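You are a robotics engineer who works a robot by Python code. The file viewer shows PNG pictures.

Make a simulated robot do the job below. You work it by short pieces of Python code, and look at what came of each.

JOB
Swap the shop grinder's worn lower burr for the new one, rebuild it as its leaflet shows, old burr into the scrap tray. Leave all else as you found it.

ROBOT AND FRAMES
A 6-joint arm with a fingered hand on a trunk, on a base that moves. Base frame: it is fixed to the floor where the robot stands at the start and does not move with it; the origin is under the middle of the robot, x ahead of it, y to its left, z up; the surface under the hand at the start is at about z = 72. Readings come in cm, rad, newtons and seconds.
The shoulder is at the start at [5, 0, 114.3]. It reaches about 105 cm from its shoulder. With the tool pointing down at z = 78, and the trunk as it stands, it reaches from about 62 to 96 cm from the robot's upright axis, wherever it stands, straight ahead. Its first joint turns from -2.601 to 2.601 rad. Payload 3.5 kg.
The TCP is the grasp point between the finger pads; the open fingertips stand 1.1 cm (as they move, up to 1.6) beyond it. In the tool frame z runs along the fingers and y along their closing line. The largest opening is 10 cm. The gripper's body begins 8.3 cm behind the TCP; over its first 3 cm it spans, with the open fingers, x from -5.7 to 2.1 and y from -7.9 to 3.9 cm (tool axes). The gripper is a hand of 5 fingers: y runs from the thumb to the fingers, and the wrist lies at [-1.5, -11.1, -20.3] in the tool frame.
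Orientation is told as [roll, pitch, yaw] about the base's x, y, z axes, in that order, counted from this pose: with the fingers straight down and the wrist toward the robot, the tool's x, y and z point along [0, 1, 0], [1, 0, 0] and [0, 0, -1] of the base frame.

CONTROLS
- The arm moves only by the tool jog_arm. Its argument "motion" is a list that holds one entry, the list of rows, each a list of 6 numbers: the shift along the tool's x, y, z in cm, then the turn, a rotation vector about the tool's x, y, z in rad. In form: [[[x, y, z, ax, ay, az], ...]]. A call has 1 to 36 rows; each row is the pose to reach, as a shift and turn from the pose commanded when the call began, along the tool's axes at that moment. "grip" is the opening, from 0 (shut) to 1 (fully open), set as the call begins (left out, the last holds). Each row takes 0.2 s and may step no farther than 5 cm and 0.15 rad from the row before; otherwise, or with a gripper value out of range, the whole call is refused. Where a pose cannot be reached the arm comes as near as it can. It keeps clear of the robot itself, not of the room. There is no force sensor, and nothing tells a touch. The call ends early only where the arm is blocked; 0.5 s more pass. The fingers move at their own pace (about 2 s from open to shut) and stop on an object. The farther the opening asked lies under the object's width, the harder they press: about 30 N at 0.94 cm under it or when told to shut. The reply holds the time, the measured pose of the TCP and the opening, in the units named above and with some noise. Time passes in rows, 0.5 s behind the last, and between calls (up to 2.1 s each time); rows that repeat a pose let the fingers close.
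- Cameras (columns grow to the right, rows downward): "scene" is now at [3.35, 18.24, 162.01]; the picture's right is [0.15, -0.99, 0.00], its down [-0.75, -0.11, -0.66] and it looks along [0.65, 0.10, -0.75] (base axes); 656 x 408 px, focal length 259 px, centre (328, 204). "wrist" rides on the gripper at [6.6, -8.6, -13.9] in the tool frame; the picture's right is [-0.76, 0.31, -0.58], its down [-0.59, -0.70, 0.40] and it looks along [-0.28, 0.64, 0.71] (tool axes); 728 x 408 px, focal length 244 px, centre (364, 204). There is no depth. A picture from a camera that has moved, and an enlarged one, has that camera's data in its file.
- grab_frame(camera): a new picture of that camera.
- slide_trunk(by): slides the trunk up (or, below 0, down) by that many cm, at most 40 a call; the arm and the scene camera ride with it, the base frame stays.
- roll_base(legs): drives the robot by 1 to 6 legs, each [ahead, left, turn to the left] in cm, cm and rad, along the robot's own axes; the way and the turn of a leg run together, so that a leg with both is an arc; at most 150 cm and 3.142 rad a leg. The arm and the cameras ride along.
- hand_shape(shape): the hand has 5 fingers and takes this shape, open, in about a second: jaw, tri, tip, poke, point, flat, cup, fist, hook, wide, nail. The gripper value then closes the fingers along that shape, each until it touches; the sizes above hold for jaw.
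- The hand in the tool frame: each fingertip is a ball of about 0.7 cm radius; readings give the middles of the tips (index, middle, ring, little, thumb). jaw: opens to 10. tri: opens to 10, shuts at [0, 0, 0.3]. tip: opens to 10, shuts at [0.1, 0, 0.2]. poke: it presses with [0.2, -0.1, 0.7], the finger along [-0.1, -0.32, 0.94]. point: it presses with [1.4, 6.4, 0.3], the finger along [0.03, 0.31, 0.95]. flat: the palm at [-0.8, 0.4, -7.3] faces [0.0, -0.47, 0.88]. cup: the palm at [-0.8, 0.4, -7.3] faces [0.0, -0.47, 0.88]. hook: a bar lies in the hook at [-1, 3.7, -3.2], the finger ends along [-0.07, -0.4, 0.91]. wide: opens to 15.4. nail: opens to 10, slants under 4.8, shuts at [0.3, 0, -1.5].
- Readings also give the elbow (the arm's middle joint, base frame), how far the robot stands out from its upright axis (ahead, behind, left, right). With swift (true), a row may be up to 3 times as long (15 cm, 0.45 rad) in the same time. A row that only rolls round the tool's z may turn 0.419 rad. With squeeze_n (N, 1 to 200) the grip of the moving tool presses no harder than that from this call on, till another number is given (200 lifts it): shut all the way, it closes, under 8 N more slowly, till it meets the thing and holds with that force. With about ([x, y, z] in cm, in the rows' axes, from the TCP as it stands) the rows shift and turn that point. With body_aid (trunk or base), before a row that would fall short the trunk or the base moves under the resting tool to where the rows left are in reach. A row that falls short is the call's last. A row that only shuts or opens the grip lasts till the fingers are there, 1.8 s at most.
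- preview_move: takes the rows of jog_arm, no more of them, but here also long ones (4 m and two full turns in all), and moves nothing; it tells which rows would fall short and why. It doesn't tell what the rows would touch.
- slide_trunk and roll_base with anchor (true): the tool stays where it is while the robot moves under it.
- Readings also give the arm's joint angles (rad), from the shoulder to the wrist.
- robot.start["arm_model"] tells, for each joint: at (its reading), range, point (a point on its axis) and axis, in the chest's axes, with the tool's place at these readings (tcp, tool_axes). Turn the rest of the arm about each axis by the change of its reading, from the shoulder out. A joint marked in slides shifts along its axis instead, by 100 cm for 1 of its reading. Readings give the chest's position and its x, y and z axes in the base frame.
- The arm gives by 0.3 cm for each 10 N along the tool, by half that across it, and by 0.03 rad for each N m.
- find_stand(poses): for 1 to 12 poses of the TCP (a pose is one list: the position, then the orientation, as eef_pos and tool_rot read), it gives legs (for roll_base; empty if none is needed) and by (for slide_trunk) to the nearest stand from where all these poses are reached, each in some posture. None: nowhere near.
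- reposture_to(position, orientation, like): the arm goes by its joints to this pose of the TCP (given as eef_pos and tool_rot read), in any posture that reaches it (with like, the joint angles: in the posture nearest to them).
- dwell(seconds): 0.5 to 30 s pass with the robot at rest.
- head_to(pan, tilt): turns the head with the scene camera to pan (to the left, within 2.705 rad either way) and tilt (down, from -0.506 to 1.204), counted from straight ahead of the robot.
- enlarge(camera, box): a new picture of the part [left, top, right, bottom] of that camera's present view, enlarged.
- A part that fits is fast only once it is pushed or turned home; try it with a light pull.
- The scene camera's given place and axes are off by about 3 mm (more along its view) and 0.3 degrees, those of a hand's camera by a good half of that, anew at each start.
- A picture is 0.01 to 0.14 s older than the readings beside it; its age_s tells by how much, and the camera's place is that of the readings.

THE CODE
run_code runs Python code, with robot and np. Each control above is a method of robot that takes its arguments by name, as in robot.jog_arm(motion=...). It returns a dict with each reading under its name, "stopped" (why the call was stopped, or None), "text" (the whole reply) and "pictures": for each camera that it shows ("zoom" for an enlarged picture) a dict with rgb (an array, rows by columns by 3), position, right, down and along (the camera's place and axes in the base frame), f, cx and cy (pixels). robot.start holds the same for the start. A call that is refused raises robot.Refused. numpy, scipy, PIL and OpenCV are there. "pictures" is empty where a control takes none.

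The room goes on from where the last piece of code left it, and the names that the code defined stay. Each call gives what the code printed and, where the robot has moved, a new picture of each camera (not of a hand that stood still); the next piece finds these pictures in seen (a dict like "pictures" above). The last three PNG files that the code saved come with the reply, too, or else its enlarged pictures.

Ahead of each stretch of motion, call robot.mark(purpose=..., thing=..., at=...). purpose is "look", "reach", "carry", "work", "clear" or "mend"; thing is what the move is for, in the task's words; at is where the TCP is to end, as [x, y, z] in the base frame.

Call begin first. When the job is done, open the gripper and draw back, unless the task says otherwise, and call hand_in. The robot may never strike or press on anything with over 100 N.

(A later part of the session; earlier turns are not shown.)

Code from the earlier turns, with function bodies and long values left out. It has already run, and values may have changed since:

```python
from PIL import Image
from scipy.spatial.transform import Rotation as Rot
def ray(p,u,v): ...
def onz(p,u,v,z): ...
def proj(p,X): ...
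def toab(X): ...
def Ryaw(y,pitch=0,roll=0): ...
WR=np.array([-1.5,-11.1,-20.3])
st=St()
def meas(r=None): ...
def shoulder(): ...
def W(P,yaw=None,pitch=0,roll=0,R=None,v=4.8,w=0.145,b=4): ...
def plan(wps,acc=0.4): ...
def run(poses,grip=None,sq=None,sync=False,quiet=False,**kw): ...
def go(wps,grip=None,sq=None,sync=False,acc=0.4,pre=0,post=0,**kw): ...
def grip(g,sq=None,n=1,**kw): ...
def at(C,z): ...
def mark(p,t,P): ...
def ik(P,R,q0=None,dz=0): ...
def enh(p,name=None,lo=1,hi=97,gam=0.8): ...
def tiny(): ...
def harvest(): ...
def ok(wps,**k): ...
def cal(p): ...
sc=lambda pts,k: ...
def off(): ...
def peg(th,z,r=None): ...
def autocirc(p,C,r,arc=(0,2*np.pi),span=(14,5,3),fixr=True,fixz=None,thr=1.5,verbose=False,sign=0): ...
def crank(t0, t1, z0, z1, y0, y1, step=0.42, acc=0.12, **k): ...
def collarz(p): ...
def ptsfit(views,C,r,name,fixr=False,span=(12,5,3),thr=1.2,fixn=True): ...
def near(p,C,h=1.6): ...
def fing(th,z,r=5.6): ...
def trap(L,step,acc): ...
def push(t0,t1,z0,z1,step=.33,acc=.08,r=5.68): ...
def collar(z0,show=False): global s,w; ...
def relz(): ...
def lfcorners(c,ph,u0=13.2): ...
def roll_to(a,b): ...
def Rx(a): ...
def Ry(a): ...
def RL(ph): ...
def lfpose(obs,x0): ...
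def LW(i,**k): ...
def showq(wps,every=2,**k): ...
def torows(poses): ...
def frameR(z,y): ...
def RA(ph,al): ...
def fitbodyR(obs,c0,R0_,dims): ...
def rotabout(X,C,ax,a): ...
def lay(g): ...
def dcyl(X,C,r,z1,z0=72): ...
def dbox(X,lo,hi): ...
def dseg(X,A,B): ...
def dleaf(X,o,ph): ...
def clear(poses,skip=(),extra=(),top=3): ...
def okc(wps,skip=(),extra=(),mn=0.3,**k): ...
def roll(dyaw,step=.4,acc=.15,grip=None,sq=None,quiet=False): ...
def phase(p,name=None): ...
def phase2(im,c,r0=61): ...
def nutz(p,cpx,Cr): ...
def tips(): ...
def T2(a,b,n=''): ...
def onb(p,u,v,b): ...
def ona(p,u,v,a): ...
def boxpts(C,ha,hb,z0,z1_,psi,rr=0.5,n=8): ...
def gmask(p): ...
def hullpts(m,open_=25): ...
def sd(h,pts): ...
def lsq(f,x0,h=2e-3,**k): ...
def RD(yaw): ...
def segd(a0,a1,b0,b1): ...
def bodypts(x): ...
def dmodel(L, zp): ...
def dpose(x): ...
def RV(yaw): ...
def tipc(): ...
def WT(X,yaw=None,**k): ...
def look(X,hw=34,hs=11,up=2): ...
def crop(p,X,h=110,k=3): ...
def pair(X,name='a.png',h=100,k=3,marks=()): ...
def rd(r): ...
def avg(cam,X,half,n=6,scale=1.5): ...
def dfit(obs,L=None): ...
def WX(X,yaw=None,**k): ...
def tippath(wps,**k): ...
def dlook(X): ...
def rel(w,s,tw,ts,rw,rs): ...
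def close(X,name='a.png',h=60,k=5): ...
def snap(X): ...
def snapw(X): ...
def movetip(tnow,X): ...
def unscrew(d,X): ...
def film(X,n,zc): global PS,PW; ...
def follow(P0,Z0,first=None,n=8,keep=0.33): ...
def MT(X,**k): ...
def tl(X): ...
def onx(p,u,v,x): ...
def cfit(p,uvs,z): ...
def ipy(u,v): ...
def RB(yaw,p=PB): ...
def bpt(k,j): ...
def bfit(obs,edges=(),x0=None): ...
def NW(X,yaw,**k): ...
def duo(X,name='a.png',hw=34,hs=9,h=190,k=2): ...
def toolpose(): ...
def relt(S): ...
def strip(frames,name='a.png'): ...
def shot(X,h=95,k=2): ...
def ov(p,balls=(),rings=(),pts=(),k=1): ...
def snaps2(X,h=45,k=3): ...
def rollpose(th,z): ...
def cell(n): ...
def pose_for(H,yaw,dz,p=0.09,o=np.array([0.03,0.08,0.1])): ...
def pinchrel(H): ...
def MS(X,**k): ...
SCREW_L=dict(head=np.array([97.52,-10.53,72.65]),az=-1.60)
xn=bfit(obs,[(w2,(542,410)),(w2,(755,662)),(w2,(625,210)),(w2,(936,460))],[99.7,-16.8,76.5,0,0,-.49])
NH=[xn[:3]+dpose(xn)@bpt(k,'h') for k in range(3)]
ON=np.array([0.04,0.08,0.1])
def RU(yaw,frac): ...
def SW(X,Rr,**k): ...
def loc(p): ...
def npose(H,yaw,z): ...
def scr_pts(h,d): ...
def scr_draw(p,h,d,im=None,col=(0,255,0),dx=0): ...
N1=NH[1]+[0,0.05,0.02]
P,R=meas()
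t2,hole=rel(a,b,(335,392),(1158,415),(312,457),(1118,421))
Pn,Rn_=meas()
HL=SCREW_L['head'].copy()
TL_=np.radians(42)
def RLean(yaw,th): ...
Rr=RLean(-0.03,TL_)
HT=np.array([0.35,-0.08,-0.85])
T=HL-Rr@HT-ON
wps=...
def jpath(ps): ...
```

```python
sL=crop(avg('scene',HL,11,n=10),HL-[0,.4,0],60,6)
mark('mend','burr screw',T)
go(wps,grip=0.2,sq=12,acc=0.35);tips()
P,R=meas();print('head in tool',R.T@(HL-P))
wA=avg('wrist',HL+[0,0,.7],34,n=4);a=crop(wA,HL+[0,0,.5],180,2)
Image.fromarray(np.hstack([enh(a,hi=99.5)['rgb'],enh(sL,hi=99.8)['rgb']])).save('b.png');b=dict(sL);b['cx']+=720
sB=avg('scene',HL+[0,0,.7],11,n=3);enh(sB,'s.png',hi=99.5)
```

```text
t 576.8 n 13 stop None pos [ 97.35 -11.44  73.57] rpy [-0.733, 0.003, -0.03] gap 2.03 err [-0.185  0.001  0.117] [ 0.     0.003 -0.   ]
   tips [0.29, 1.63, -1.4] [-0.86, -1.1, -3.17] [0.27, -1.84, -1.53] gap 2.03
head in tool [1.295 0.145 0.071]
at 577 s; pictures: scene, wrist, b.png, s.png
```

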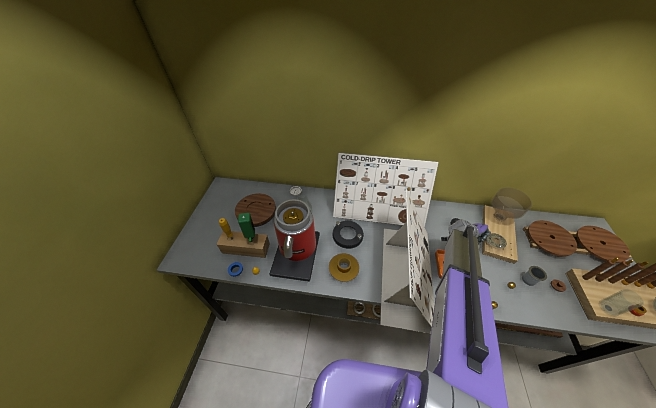

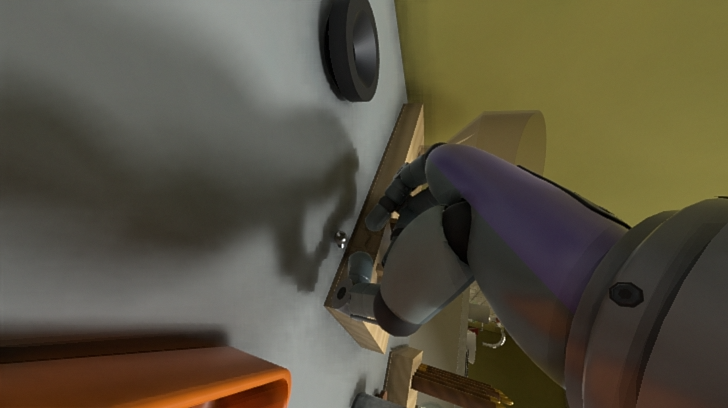

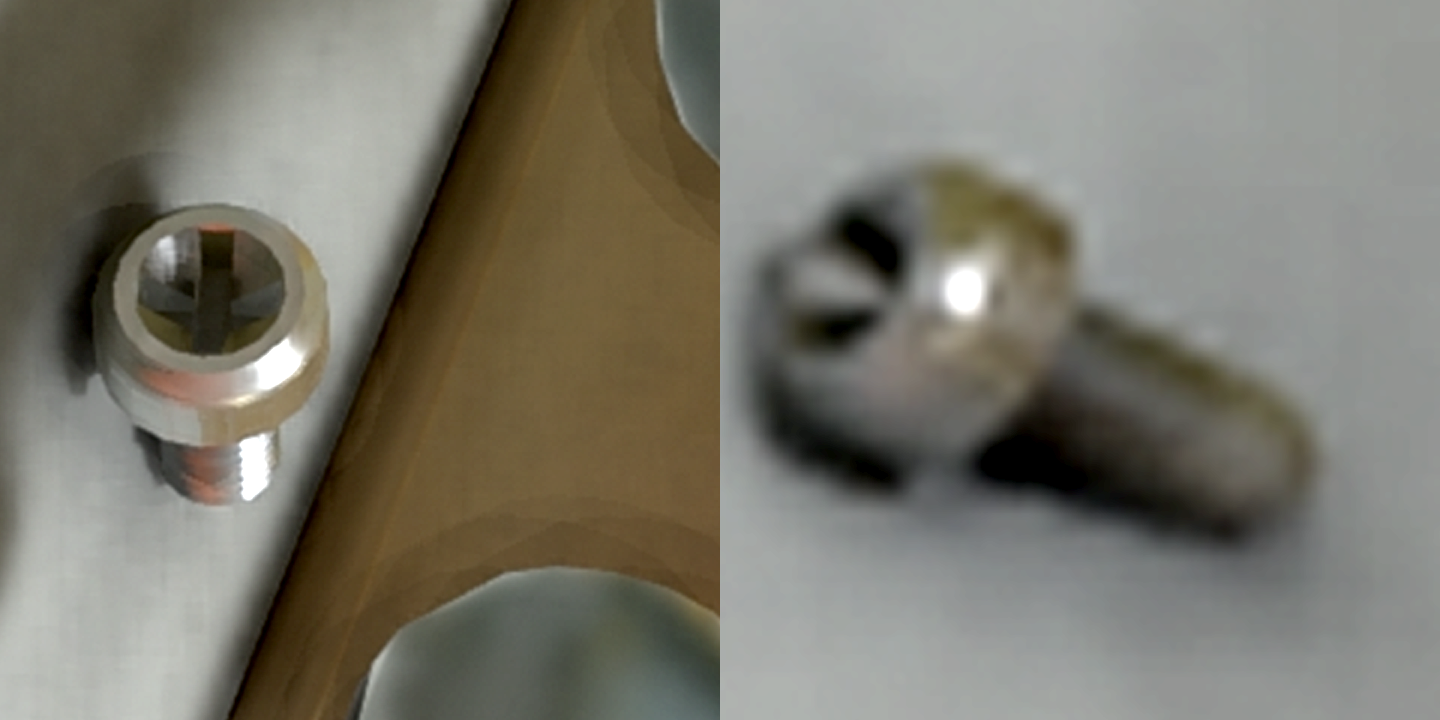

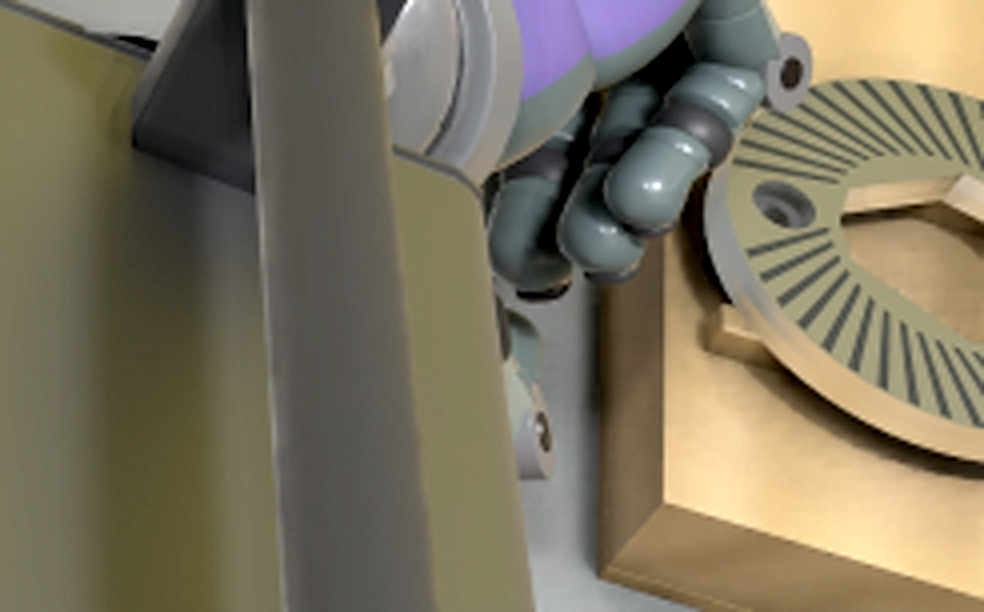

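```python
ht=T2((a,210,288),(b,838,280),'head top');tp=T2((a,219,455),(b,1255,468),'tip');dv=tp-ht;print(dv,np.linalg.norm(dv),np.arctan2(dv[1],dv[0]))
dS=dv/np.linalg.norm(dv);hc=ht+0.24*dS;print('head centre',hc,'tool',R.T@(hc-P),'dir in tool',R.T@dS)
print('move needed',hc-(P+R@HT));tiny()
```

```text
head top [ 97.58 -10.27  72.57] ab [ 91.3  -35.94  72.57] [0.01 0.01]
tip [ 97.64 -11.57  72.24] ab [ 91.01 -37.21  72.24] [0.03 0.03]
[ 0.063 -1.303 -0.334] 1.3466907402770218 -1.5223760196982592
head centre [ 97.592 -10.497  72.513] tool [1.413 0.217 0.15 ] dir in tool [-0.552  0.077  0.83 ]
move needed [ 0.296  0.112 -1.455]
at 577 s; pictures: t.png
```

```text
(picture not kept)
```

```python
T=st.P+np.array([0.2,0.11,-1.58]);mark('mend','burr screw',T)
run([(T+[0,0,z],st.R) for z in (1.05,.55,.2,0)]);tips()
P,R=meas();print('head in tool',R.T@(hc-P))
wA=avg('wrist',hc+[0,0,.3],34,n=4);enh(wA,'b.png',hi=99.5)
```

```text
t 578.0 n 4 stop None pos [ 97.64 -11.49  72.09] rpy [-0.733, 0.003, -0.03] gap 2.03 err [-0.095 -0.159  0.217] [ 0.     0.003 -0.   ]
   tips [0.29, 1.63, -1.4] [-0.86, -1.1, -3.17] [0.27, -1.84, -1.53] gap 2.03
head in tool [ 0.454 -0.079 -0.977]
at 578 s; pictures: scene, wrist, b.png
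```

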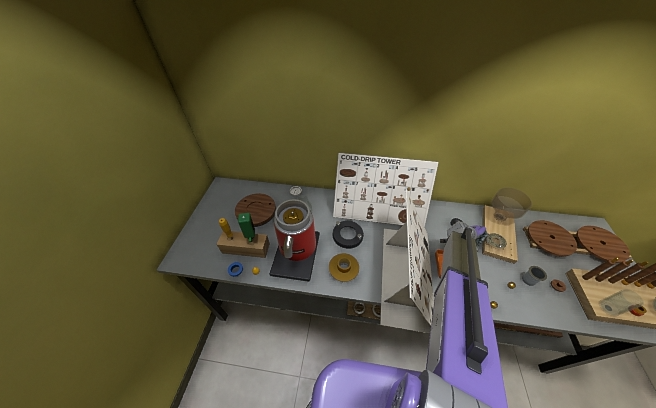

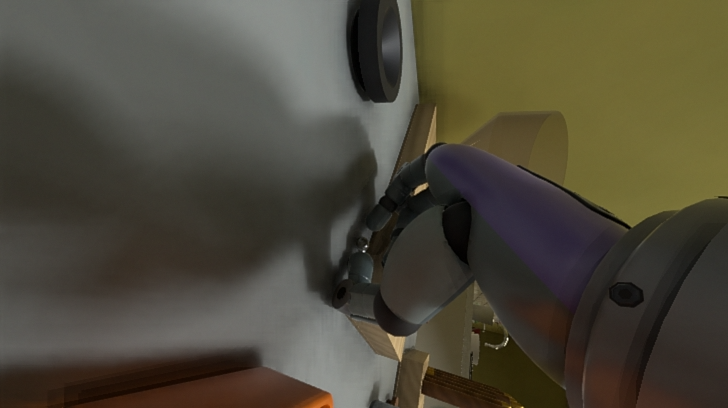

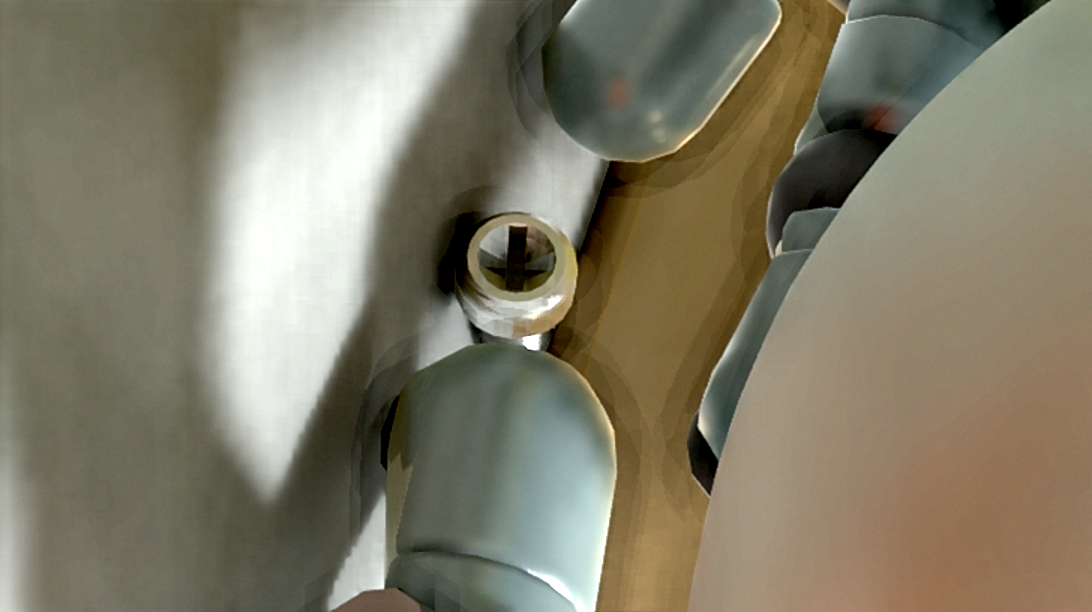

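```python
run([(st.P+np.array([0,0.12,-0.1]),st.R)]);P,R=meas();print('head in tool',R.T@(hc-P));tips()
grip(0,4,n=1);tips();P,R=meas();print('head in tool',R.T@(hc-P))
wA=avg('wrist',hc+[0,0,.3],34,n=4);enh(wA,'b.png',hi=99.5)
```

```text
t 578.7 n 1 stop None pos [ 97.53 -11.25  72.  ] rpy [-0.742, -0.002, -0.031] gap 2.04 err [-0.205 -0.039  0.227] [-0.009 -0.002 -0.001]
head in tool [ 0.21   0.04  -0.887]
   tips [0.29, 1.63, -1.4] [-0.86, -1.1, -3.17] [0.27, -1.84, -1.53] gap 2.04
t 580.3 n 1 stop None pos [ 97.51 -11.26  72.01] rpy [-0.742, -0.002, -0.031] gap 0.01 err [-0.225 -0.049  0.237] [-0.009 -0.002 -0.001]
   tips [0.39, 0.64, -1.56] [-0.92, -1.33, -3.54] [0.2, -1.03, -1.52] gap 0.01
head in tool [ 0.224  0.059 -0.887]
at 580 s; pictures: scene, wrist, b.png
```

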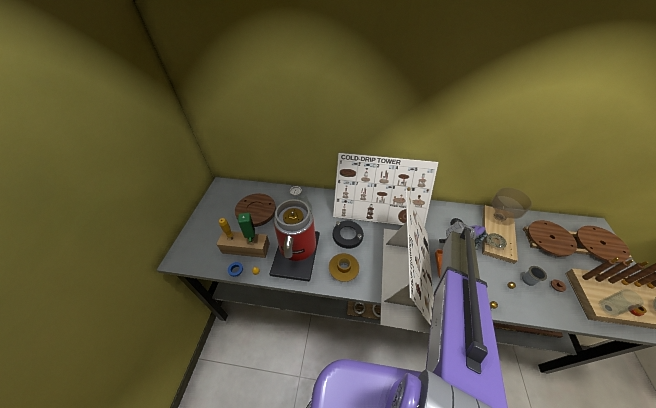

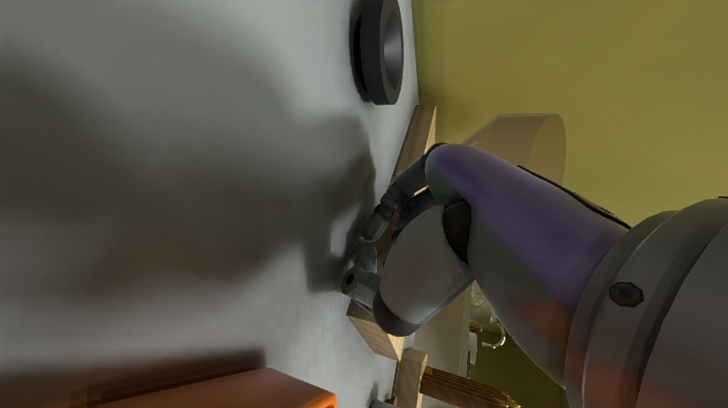

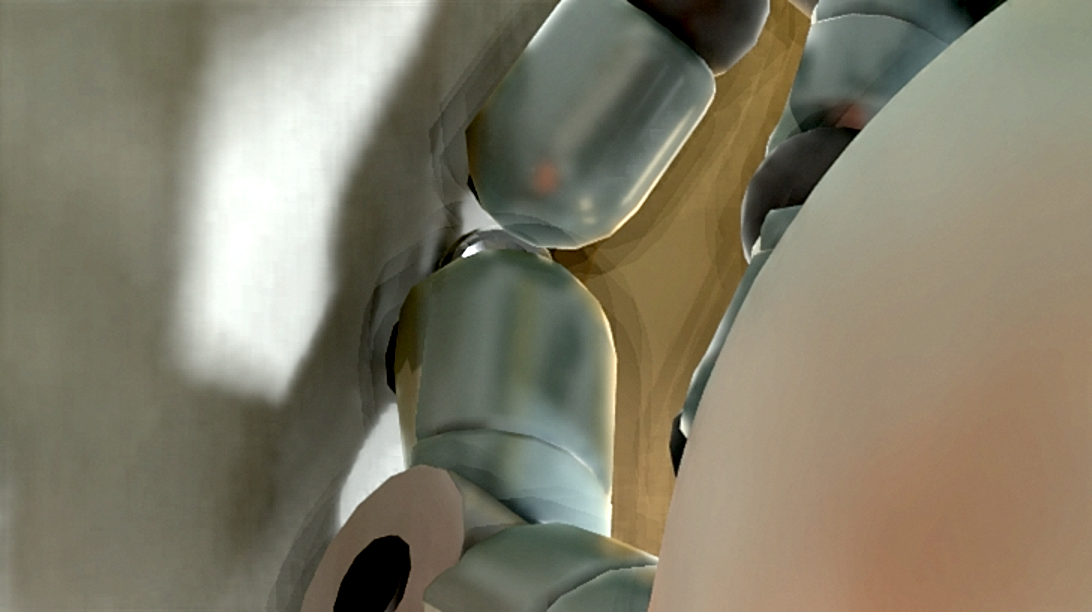

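```python
P0=st.P.copy();mark('carry','burr screw',P0+[0,0,2])
run([(P0+[0,0,z],st.R) for z in (.5,1.25,2.0)]);tips()
P,R=meas();M=P+R@np.array([.3,-.15,-.6]);wA=avg('wrist',M,40,n=4);enh(wA,'b.png',hi=99.5)
sB=avg('scene',M,11,n=4);enh(sB,'s.png',hi=99.5)
```

```text
t 581.4 n 3 stop None pos [ 97.75 -11.35  73.95] rpy [-0.741, -0.002, -0.029] gap 0.0 err [ 0.015 -0.139  0.177] [-0.008 -0.002  0.001]
   tips [0.49, 0.6, -1.58] [-0.81, -1.48, -4.5] [0.28, -1.01, -1.33] gap 0.0
at 581 s; pictures: scene, wrist, b.png, s.png
```

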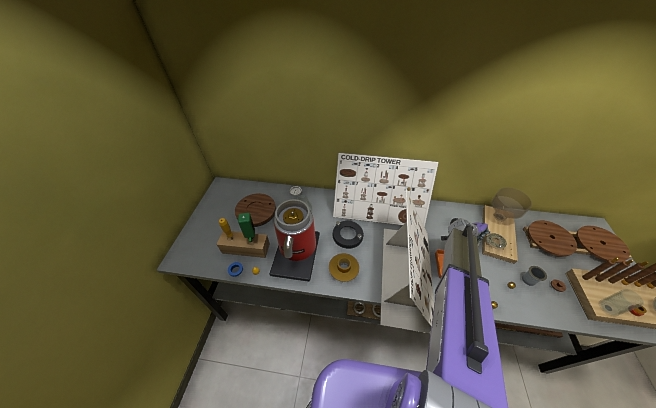

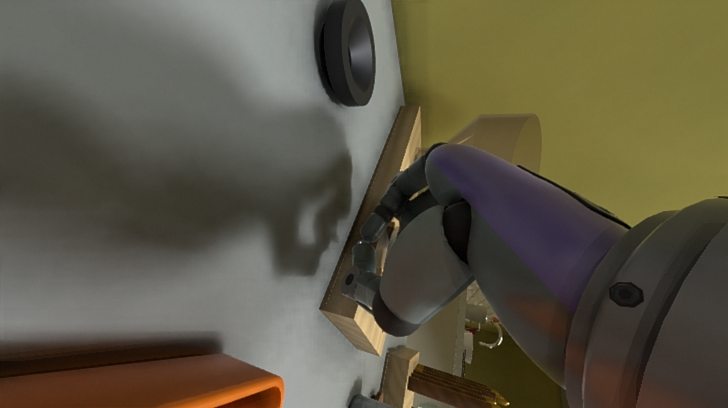

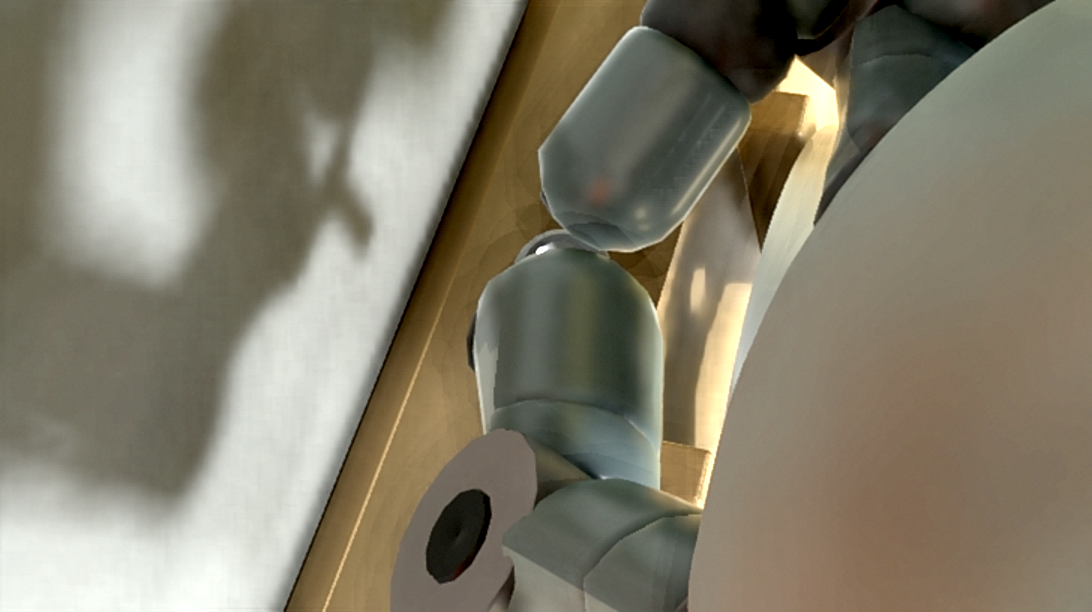

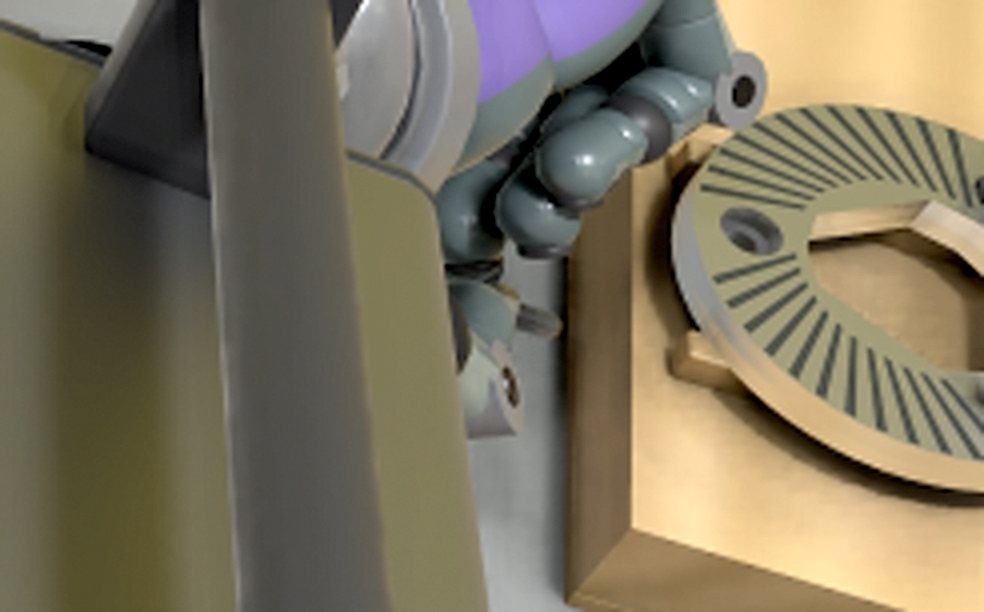

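```python
hcT=np.array([0.2,-0.15,-0.98]);hc2=P+R@hcT;o_,d_=ray(sB,545,322);q=o_-hc2;bb=q@d_;disc=bb*bb-(q@q-1.16**2)
print('closest',np.sqrt(q@q-bb*bb))
for sg in (-1,1):
    if disc>0: tt=o_+d_*(-bb+sg*np.sqrt(disc));print(R.T@(tt-P),R.T@(tt-hc2)/1.16)
print(proj(wA,hc2),proj(sB,hc2))
SD=np.array([-.55,.05,.83]);STIP=hcT+1.16*SD;print(proj(sB,P+R@STIP),STIP)
N2=NH[2]+[0,0.0,0.02];Rr=RLean(0.12,-np.radians(26));print(np.linalg.norm(SW(at(N2,75.7),Rr)['P']+Rr@WR-shoulder()),Rr@SD)
t_=P+R@STIP
wps=[SW(t_+[0.3,0.1,4.0],RLean(0,0.35),v=2,b=2.2),SW(at(N2,78.0)+[-.3,.4,0],Rr,v=2.5,b=1.2),SW(at(N2,77.0),Rr,v=1.0)]
clear(plan(wps,0.35),skip=('table',));print(ok(wps,acc=0.35));jpath(plan(wps,0.35));tiny()
```

```text
closest 0.9813920950220857
[-0.855 -0.632 -0.965] [-0.909 -0.416  0.013]
[-0.479  0.159 -0.092] [-0.585  0.266  0.766]
[576.892 277.693] [483.059 306.805]
[543.653 336.146] [-0.438 -0.092 -0.017]
79.44999263661134 [ 0.065 -0.124 -0.987]
clear: [(('knuck', 'hopper'), 4.3, 12), (('arm', 'leafF'), 5.5, 1), (('cam', 'leafF'), 5.8, 1)]
True
[ 97.8 -11.2  74. ] [ 0.35  1.13  0.    0.24 -1.04 -0.6   0.44]
[ 97.8 -11.2  74.8] [ 0.37  1.16  0.    0.23 -0.91 -0.57  0.35]
[ 97.9 -11.2  76.2] [ 0.4   1.19  0.    0.22 -0.67 -0.54  0.17]
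[ 98.  -11.2  77.7] [ 0.45  1.23  0.    0.22 -0.36 -0.54 -0.06]
[ 98.2 -11.5  78. ] [ 0.49  1.24  0.    0.22 -0.07 -0.56 -0.28]
[ 98.5 -11.9  78. ] [ 0.54  1.25  0.    0.23  0.2  -0.62 -0.47]
[ 98.7 -12.3  78. ] [ 0.59  1.26  0.    0.24  0.41 -0.7  -0.6 ]
[ 99.  -12.6  78. ] [ 0.63  1.26  0.    0.26  0.58 -0.8  -0.7 ]
[ 99.2 -13.   78.1] [ 0.67  1.25  0.    0.28  0.71 -0.9  -0.75]
[ 99.4 -13.2  78.1] [ 0.69  1.25  0.    0.3   0.79 -0.97 -0.77]
[ 99.6 -13.5  77.7] [ 0.7   1.24  0.    0.31  0.82 -1.   -0.78]
[ 99.8 -13.7  77.1] [ 0.71  1.24  0.    0.31  0.82 -1.   -0.78]
at 581 s; pictures: scene, wrist, t.png
```

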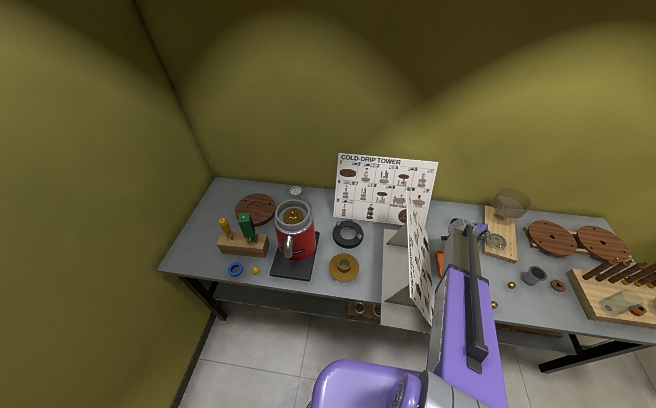

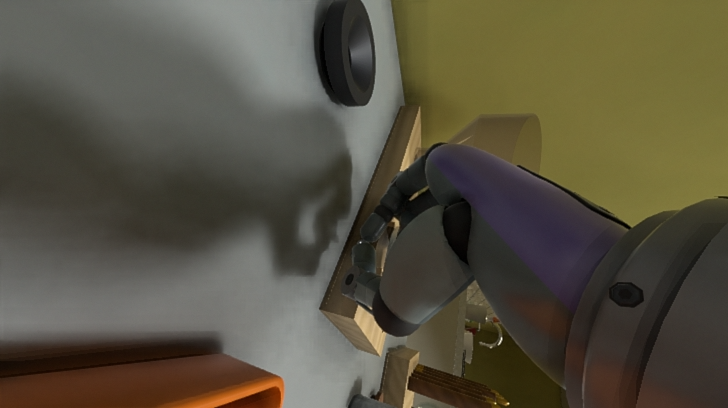

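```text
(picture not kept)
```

```python
STIP=np.array([-.46,0.03,-.05]);ray1=(R.T@(o_-P),R.T@d_)
Rr=RLean(0.3,-np.radians(22))@Rot.from_rotvec([-0.05,0,0]).as_matrix();print(np.linalg.norm(SW(at(N2,75.7),Rr)['P']+Rr@WR-shoulder()),Rr@SD)
t_=P+R@STIP
wps=[SW(t_+[0.3,0.1,4.0],RLean(0.05,0.35),v=2,b=2.2),SW(at(N2,78.0)+[-.3,.4,0],Rr,v=2.5,b=1.2),SW(at(N2,76.95),Rr,v=1.0)]
assert ok(wps+[SW(at(N2,75.7),Rr)],acc=0.35)
mark('carry','burr screw',wps[-1]['P']-[0,0,1.1]);go(wps,acc=0.35);tips()
a,b=duo(at(N2,77.0),'b.png',hw=45,h=190,k=2)
```

```text
80.13466108624038 [ 0.147 -0.164 -0.972]
t 584.2 n 12 stop None pos [ 99.56 -13.71  76.94] rpy [0.381, -0.048, 0.278] gap 0.0 err [-0.    -0.005 -0.035] [-0.003 -0.003 -0.003]
   tips [0.55, 0.5, -1.78] [-0.81, -1.48, -4.5] [0.22, -0.7, -1.59] gap 0.0
at 584 s; pictures: scene, wrist, b.png
```

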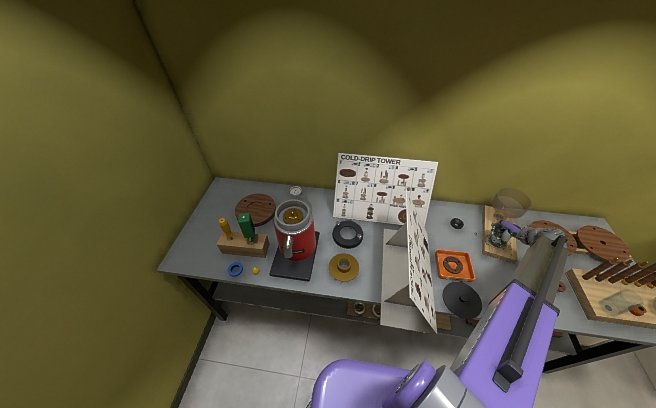

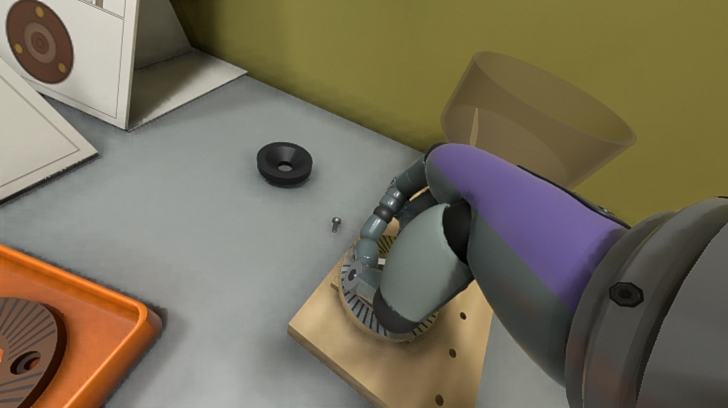

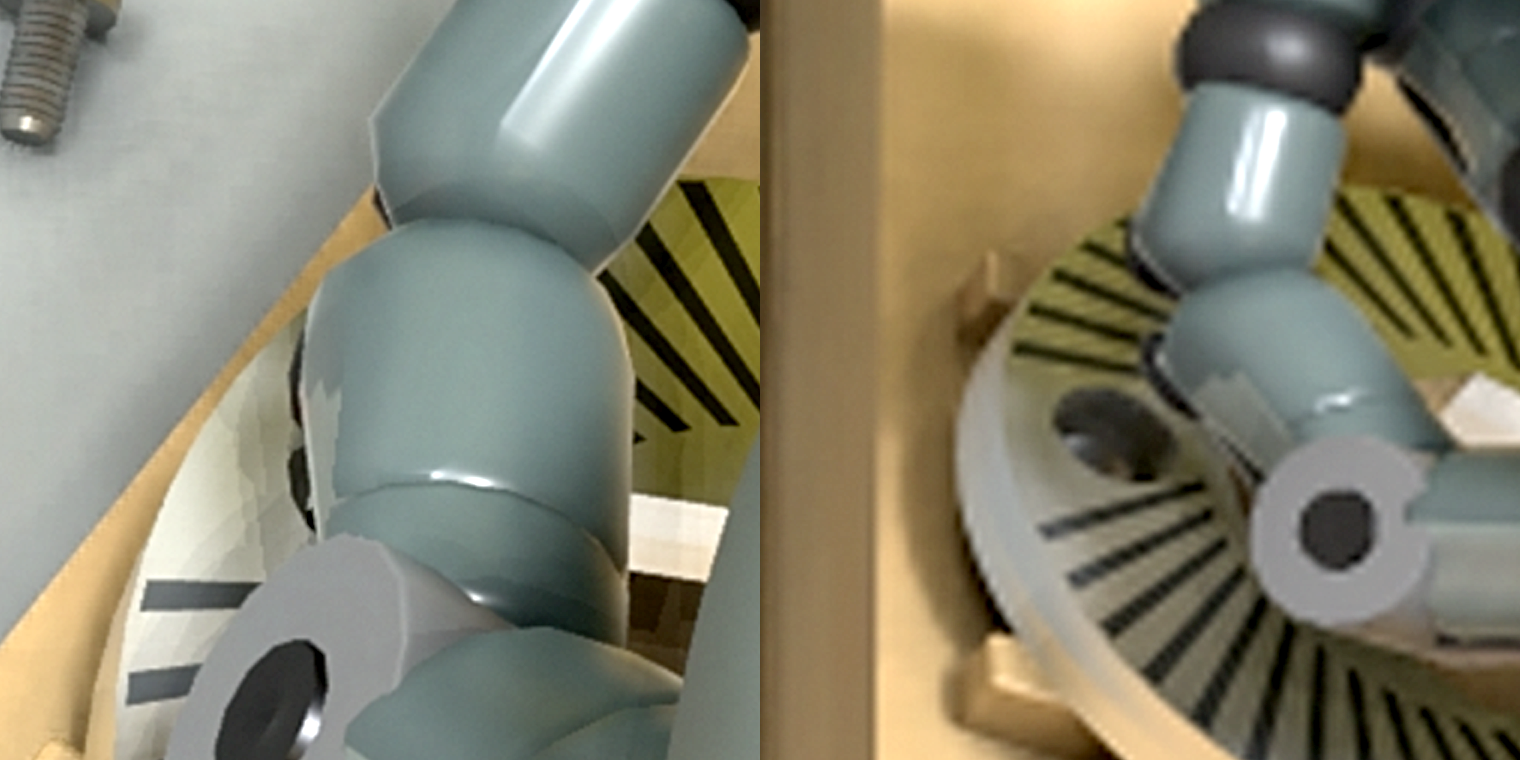

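```python
pw=cal(robot.grab_frame(camera='wrist')['pictures']['wrist']);X0=onz(pw,336,224,72.5);print(X0,toab(X0))
wA=avg('wrist',X0,34,n=4);sA=avg('scene',X0,11,n=10);a=crop(wA,X0,120,3);b=crop(sA,X0,60,6)
Image.fromarray(np.hstack([enh(a,hi=99.7)['rgb'],enh(b,hi=99.7)['rgb']])).save('b.png');b=dict(b);b['cx']+=720
enh(avg('scene',X0,28,n=3),'s.png',hi=99.5)
```

```text
[103.274 -10.15   72.5  ] [ 96.818 -37.347  72.5  ]
at 584 s; pictures: b.png, s.png
```

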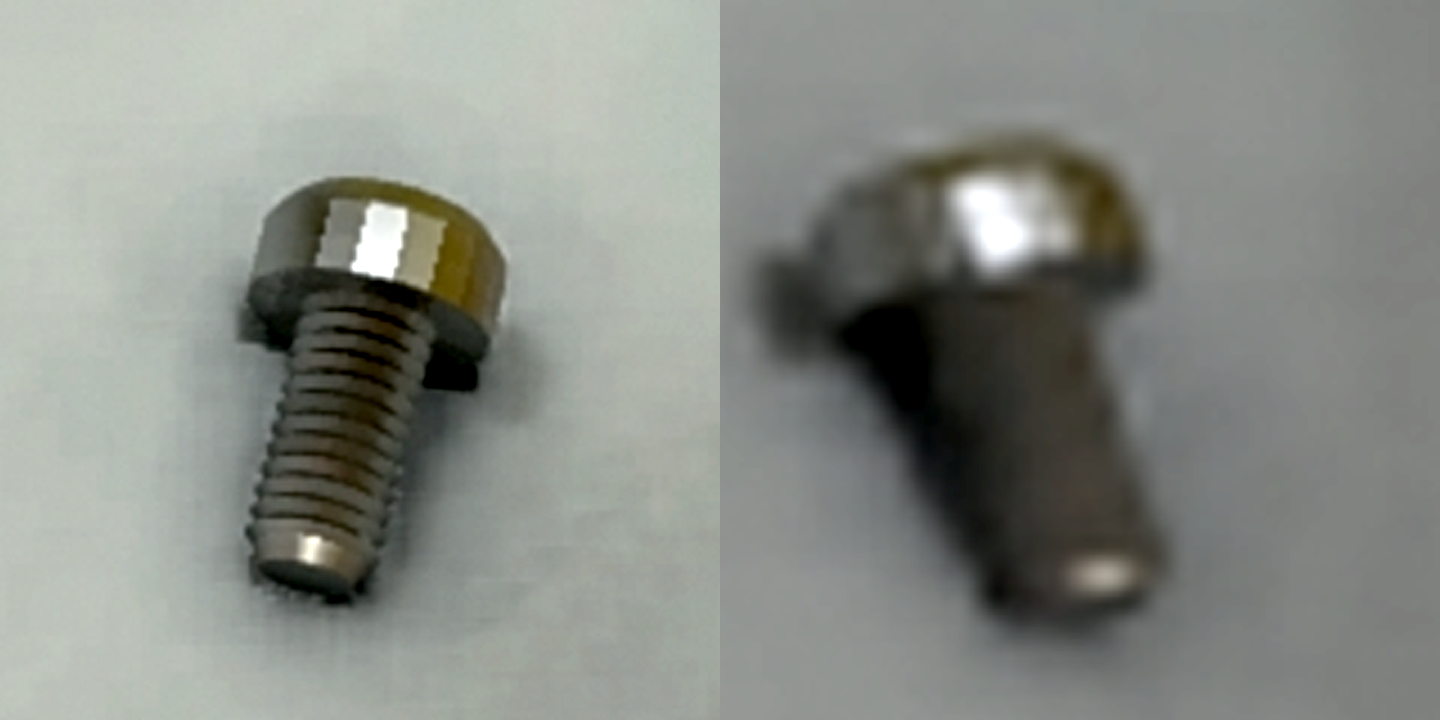

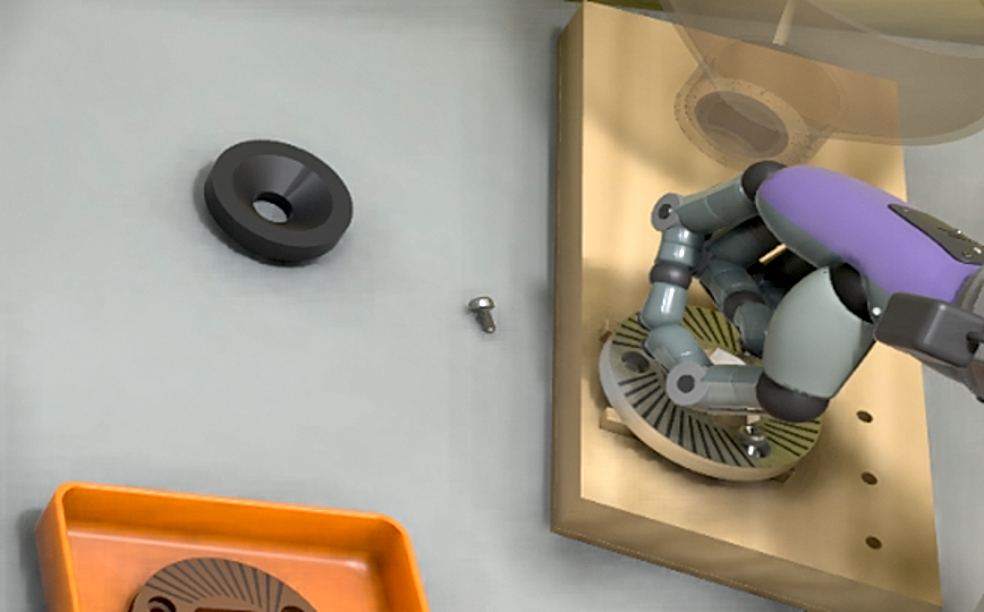

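```python
hu=T2((a,368,322),(b,995,290),'head underside');tp=T2((a,308,578),(b,1075,590),'tip');dv=tp-hu;print(dv,np.linalg.norm(dv),np.arctan2(dv[1],dv[0]))
print(onz(a,368,322,72.58),onz(a,308,578,72.38));tiny()
```

```text
head underside [103.64  -9.97  72.24] ab [ 97.22 -37.28  72.24] [0.03 0.03]
tip [102.85 -10.4   71.89] ab [ 96.34 -37.48  71.89] [0.04 0.04]
[-0.791 -0.425 -0.35 ] 0.9641507169384999 -2.648293041250124
[103.372 -10.088  72.58 ] [102.497 -10.55   72.38 ]
at 584 s; pictures: t.png
```

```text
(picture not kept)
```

```python
P,R=meas();M=P+R@np.array([0,1,-3.5])
wA=avg('wrist',M,70,n=2);sA=avg('scene',M,13,n=5);enh(wA,'a.png',hi=99.5);enh(sA,'b.png',hi=99.5)
print(robot.preview_move(motion=[[[0,0,0,0,0,0]]])['text'][:400])
```

```text
every row is in reach
fingertips at the last pose, as now bent (base frame): [[99.9, -13.8, 78.9], [98.6, -16.4, 80.9], [98.7, -18.1, 80.8], [99.2, -19.1, 81.3], [98.9, -14.2, 78.7]]
at 584 s; pictures: scene, wrist, a.png, b.png
```

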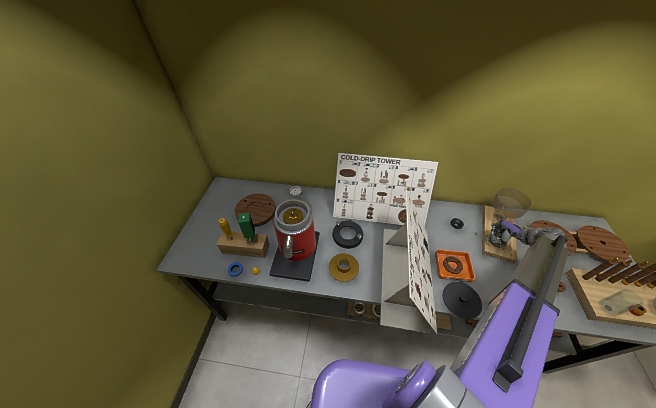

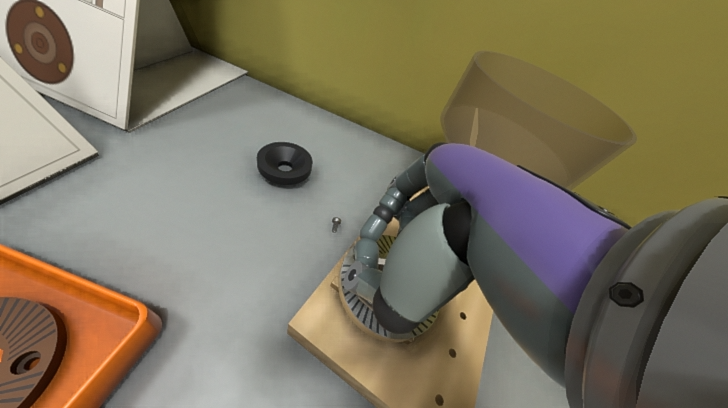

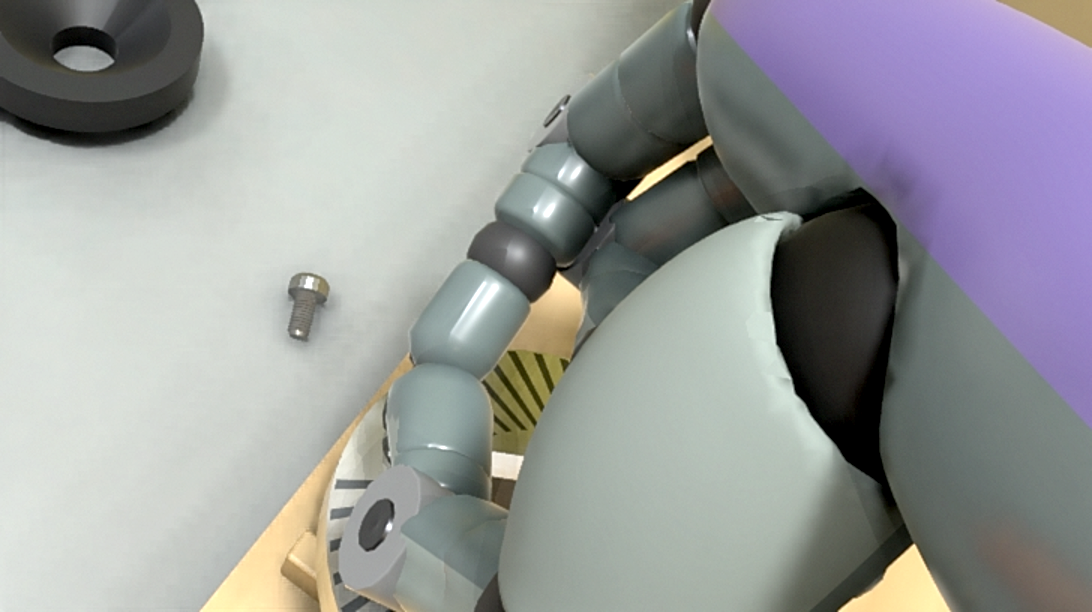

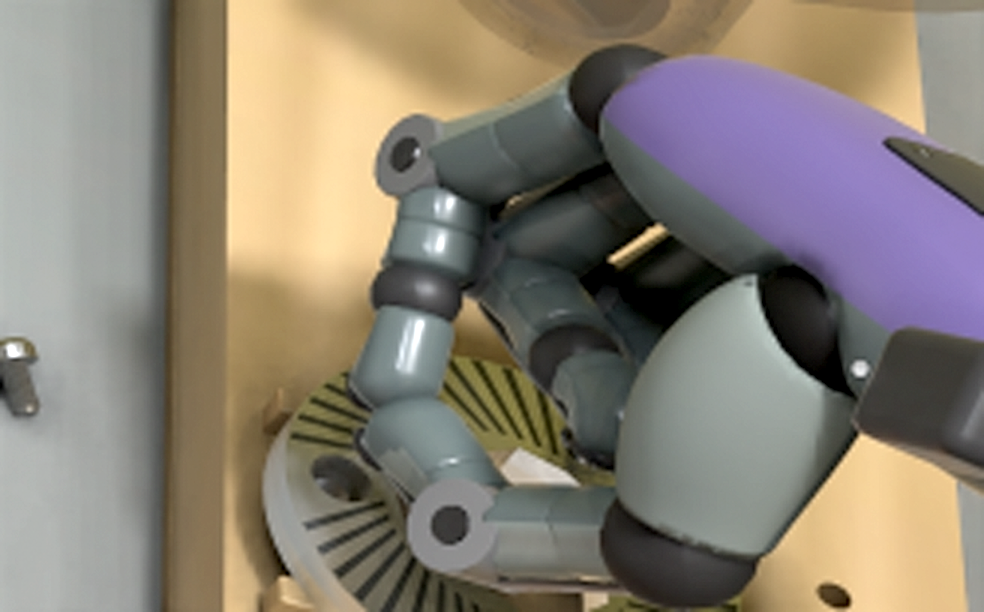

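```python
def tl2(X): return np.round(R.T@(X-P),2)
for n,u,v in (('idx PIP face',(557,110),(405,153)),('idx DIP',(511,260),(417,295)),('th IP face',(376,524),(449,524)),('th MCP',(520,650),(680,545)),('mid PIP face',(592,232),(478,255)),('idx tip',(455,335),(400,375))):
    print('   ',tl2(T2((wA,*u),(sA,*v),n)))
o_,d_=ray(sA,573,365);o_,d_=R.T@(o_-P),R.T@d_;print('mid DIP',o_+d_*(-0.85-o_[0])/d_[0])
o_,d_=ray(sA,595,430);o_,d_=R.T@(o_-P),R.T@d_;print('mid tip',o_+d_*(-0.85-o_[0])/d_[0]);tiny()
```

```text
idx PIP face [103.57 -13.13  80.78] ab [ 96.31 -40.3   80.78] [0.01 0.01]
    [ 0.85  4.19 -3.58]
idx DIP [101.57 -13.95  79.44] ab [ 94.16 -40.56  79.44] [0. 0.]
    [ 0.17  1.98 -2.53]
th IP face [ 96.88 -14.77  79.05] ab [ 89.43 -40.09  79.05] [0.04 0.04]
    [ 0.57 -2.76 -2.19]
th MCP [ 94.99 -16.78  82.46] ab [ 87.07 -41.52  82.46] [0.05 0.05]
    [ 0.57 -4.96 -5.98]
mid PIP face [102.5  -14.71  79.98] ab [ 94.85 -41.54  79.98] [0.04 0.04]
    [-0.56  2.69 -3.36]
idx tip [100.17 -13.97  78.85] ab [ 92.81 -40.2   78.85] [0.01 0.01]
    [ 0.31  0.61 -1.9 ]
mid DIP [-0.85  -0.006 -4.201]
mid tip [-0.85  -1.349 -4.228]
at 584 s; pictures: t.png
```

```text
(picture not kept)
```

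```python
print(onz(sA,226,20,74.8),onz(sA,226,300,74.8),onz(sA,226,580,74.8),onz(sA,168,300,72.15),onz(wA,410,356,74.8),onz(wA,205,608,74.8))
FP=[('iDIP',(0.2,2.0,-2.5),.7),('iDIPo',(0.25,2.7,-2.5),.7),('iPIP',(0.2,4.2,-3.6),.85),('iPIPo',(0.2,4.7,-4.2),.85),('iMid',(0.2,3.1,-3.05),.72),('iMido',(0.2,3.7,-3.35),.72),
('mPIP',(-1.2,2.7,-3.4),.85),('mPIPo',(-1.2,3.2,-3.7),.85),('mMid',(-1.1,1.6,-3.4),.72),('mDIP',(-1,0.4,-3.3),.7),('mtip',(-.85,-1.3,-3.25),.65),('rPIP',(-2.9,2.4,-3.9),.85),('rDIP',(-2.6,0,-4.1),.7),('rtip',(-2.3,-1.73,-4.33),.65),('ltip',(-3.2,-1.72,-5.23),.65),('lPIP',(-4.5,1.5,-4.8),.8),
('tIP',(-.05,-2.8,-2.2),.85),('tIPo',(0,-3.4,-2.3),.85),('tMCP',(0.3,-4.9,-6),1.3)]
def dbox(X,lo,hi): 
    d=np.maximum(np.maximum(np.array(lo)-X,X-np.array(hi)),0);return np.linalg.norm(d) if d.any() else -min(X[1]-lo[1],hi[1]-X[1],hi[2]-X[2])
def dcyl(X,C,r,z0,z1):
    a_=np.linalg.norm((X-C)[:2])-r;b_=max(X[2]-z1,z0-X[2]);return np.hypot(max(a_,0),max(b_,0))+min(max(a_,b_),0)
def fclear(Pp,Rp,table=True):
    out=[]
    for n,v,r in FP:
        X=Pp+Rp@np.array(v)
        out+=[(dbox(X,(93,-26,60),(122,-12.9,74.8))-r,n,'board'),(dcyl(X,xn[:3],3.75,75.56,76.36)-r,n,'burr'),(dbox(X,(101.8,-20.5,60),(102.7,-13.3,75.56))-r,n,'rail')]
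        out+=[(dcyl(X,h,.5,76,77.1)-r,n,'screw') for h in NH[:2]]
        if table: out.append((X[2]-72.12-r,n,'table'))
    return sorted(out)[0]
def RG(yaw,th,p): return RLean(yaw,th)@Rot.from_rotvec([p,0,0]).as_matrix()
NAILP=np.array([0.3,-0.12,-0.58]);PC=np.array([103.05,-10.27,72.12])
for ps in (-1.09,-0.9,-0.7,-0.55):
    for th in (0,10,18,26):
        row=[]
        for p in (0,-0.12,-0.22):
            Rr=RG(ps,np.radians(th),p);Pp=PC+[0,0,.4*np.sin(np.radians(th))]-Rr@NAILP;c=fclear(Pp,Rr);row.append('%5.2f %-6s%-6s L%.1f'%(c[0],c[1],c[2],np.linalg.norm(Pp+Rr@WR-shoulder())))
        print(ps,th,' | '.join(row))
```

```text
[111.607 -12.355  74.8  ] [104.472 -12.645  74.8  ] [ 97.846 -12.914  74.8  ] [106.528 -12.647  72.15 ] [102.186 -13.04   74.8  ] [ 96.075 -13.22   74.8  ]
-1.09 0 -0.93 iMid  board  L79.8 | -1.01 rPIP  burr   L79.2 | -0.85 rPIP  burr   L78.9
-1.09 10 -0.80 rPIP  burr   L82.5 | -0.55 rPIP  burr   L81.7 | -0.30 rPIP  burr   L81.2
-1.09 18 -0.64 iMid  board  L84.8 | -0.27 iMid  board  L83.9 |  0.12 iMid  board  L83.2
-1.09 26 -0.69 iMido board  L87.2 | -0.27 iMido board  L86.1 |  0.18 iMido board  L85.3
-0.9 0 -0.97 rPIP  rail   L78.5 | -1.01 rPIP  burr   L77.6 | -0.90 rPIP  burr   L77.0
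-0.9 10 -0.59 iMido board  L80.8 | -0.38 rPIP  burr   L79.7 | -0.23 rPIP  burr   L79.0
-0.9 18 -0.56 iMido board  L82.8 | -0.01 iPIP  board  L81.5 |  0.28 tIPo  table  L80.7
-0.9 26 -0.60 iPIP  board  L84.9 | -0.02 iPIP  board  L83.5 |  0.32 tIPo  table  L82.5
-0.7 0 -0.82 lPIP  burr   L77.5 | -0.69 rPIP  rail   L76.3 | -0.69 rPIP  burr   L75.5
-0.7 10 -0.43 iPIP  board  L79.2 | -0.05 rPIP  rail   L77.9 |  0.03 rPIP  burr   L77.0
-0.7 18 -0.25 iPIP  board  L80.8 |  0.28 mPIP  board  L79.4 |  0.28 tIPo  table  L78.4
-0.7 26 -0.02 iPIP  board  L82.5 |  0.55 iPIP  board  L81.0 |  0.32 tIPo  table  L79.9
-0.55 0 -0.82 lPIP  burr   L77.1 | -0.66 lPIP  burr   L75.7 | -0.57 lPIP  burr   L74.8
-0.55 10 -0.32 mPIP  board  L78.3 |  0.07 mPIP  board  L76.8 |  0.21 rPIP  rail   L75.8
-0.55 18  0.05 mPIP  board  L79.5 |  0.45 mPIP  board  L77.9 |  0.28 tIPo  table  L76.9
-0.55 26  0.41 mPIP  board  L80.9 |  0.64 tIP   table  L79.2 |  0.32 tIPo  table  L78.1
at 584 s; pictures: none, as the robot has not moved
```

```python
hu=np.array([103.39,-10.08,72.56]);dS=np.array([-.886,-.463,0]);PC=at(hu+0.68*dS,72.12)
Rr=RG(-0.68,np.radians(19),-0.16);T=PC+[0,0,.13]-Rr@NAILP-np.array([-.05,-.03,.1])
print(fclear(T+[0,0,.1],Rr))
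wps=[W(st.P+[0.6,0.8,1.3],R=RG(0.1,-0.2,-0.07),v=2,b=1.5),W(T+[0,0.2,5.8],R=RG(-0.5,0.22,-0.14),v=3,b=2.5),W(T+[0,0.1,2.2],R=Rr,v=1.8,b=1),W(T+[0,0,1.2],R=Rr,v=0.8)]
ps=plan(wps,0.35);print(sorted([fclear(*q) for q in ps])[:3]);clear(ps,skip=(('tips','table'),));assert ok(wps+[W(T,R=Rr)],acc=0.35)
sL=crop(avg('scene',hu,11,n=10),hu,60,6)
mark('mend','burr screw',T);go(wps,grip=0.16,sq=12,acc=0.35);tips()
P,R=meas();wA=avg('wrist',hu+[0,0,.5],34,n=4);a=crop(wA,hu+[0,0,.3],180,2)
Image.fromarray(np.hstack([enh(a,hi=99.5)['rgb'],enh(sL,hi=99.8)['rgb']])).save('b.png');b=dict(sL);b['cx']+=720
```

```text
(np.float64(0.41638341176147875), 'mPIP', 'board')
[(np.float64(1.022209016123358), 'iDIPo', 'board'), (np.float64(1.3807367531657582), 'iDIPo', 'board'), (np.float64(1.7680929025030365), 'tIP', 'burr')]
Traceback (most recent call last):
  File "code316", line 5, in <module>
    ps=plan(wps,0.35);print(sorted([fclear(*q) for q in ps])[:3]);clear(ps,skip=(('tips','table'),));assert ok(wps+[W(T,R=Rr)],acc=0.35)
                                                                  ~~~~~^^^^^^^^^^^^^^^^^^^^^^^^^^^^^
  File "code93", line 25, in clear
    d=f(X)-r
      ~^^^
  File "code93", line 13, in <lambda>
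    OB={'body':lambda X:dcyl(X,GX,7.7,93.6),'plate':lambda X:dbox(X,(63.5,32,72),(87,48.7,73.7)),'spout':lambda X:min(dseg(X,ab(71,40.3,91),ab(66.5,40.3,88)),dseg(X,ab(66.5,40.3,88),ab(65.8,40.3,82)))-1.4,
                        ~~~~^^^^^^^^^^^^^^^
TypeError: dcyl() missing 1 required positional argument: 'z1'
at 584 s; pictures: none, as the robot has not moved
```

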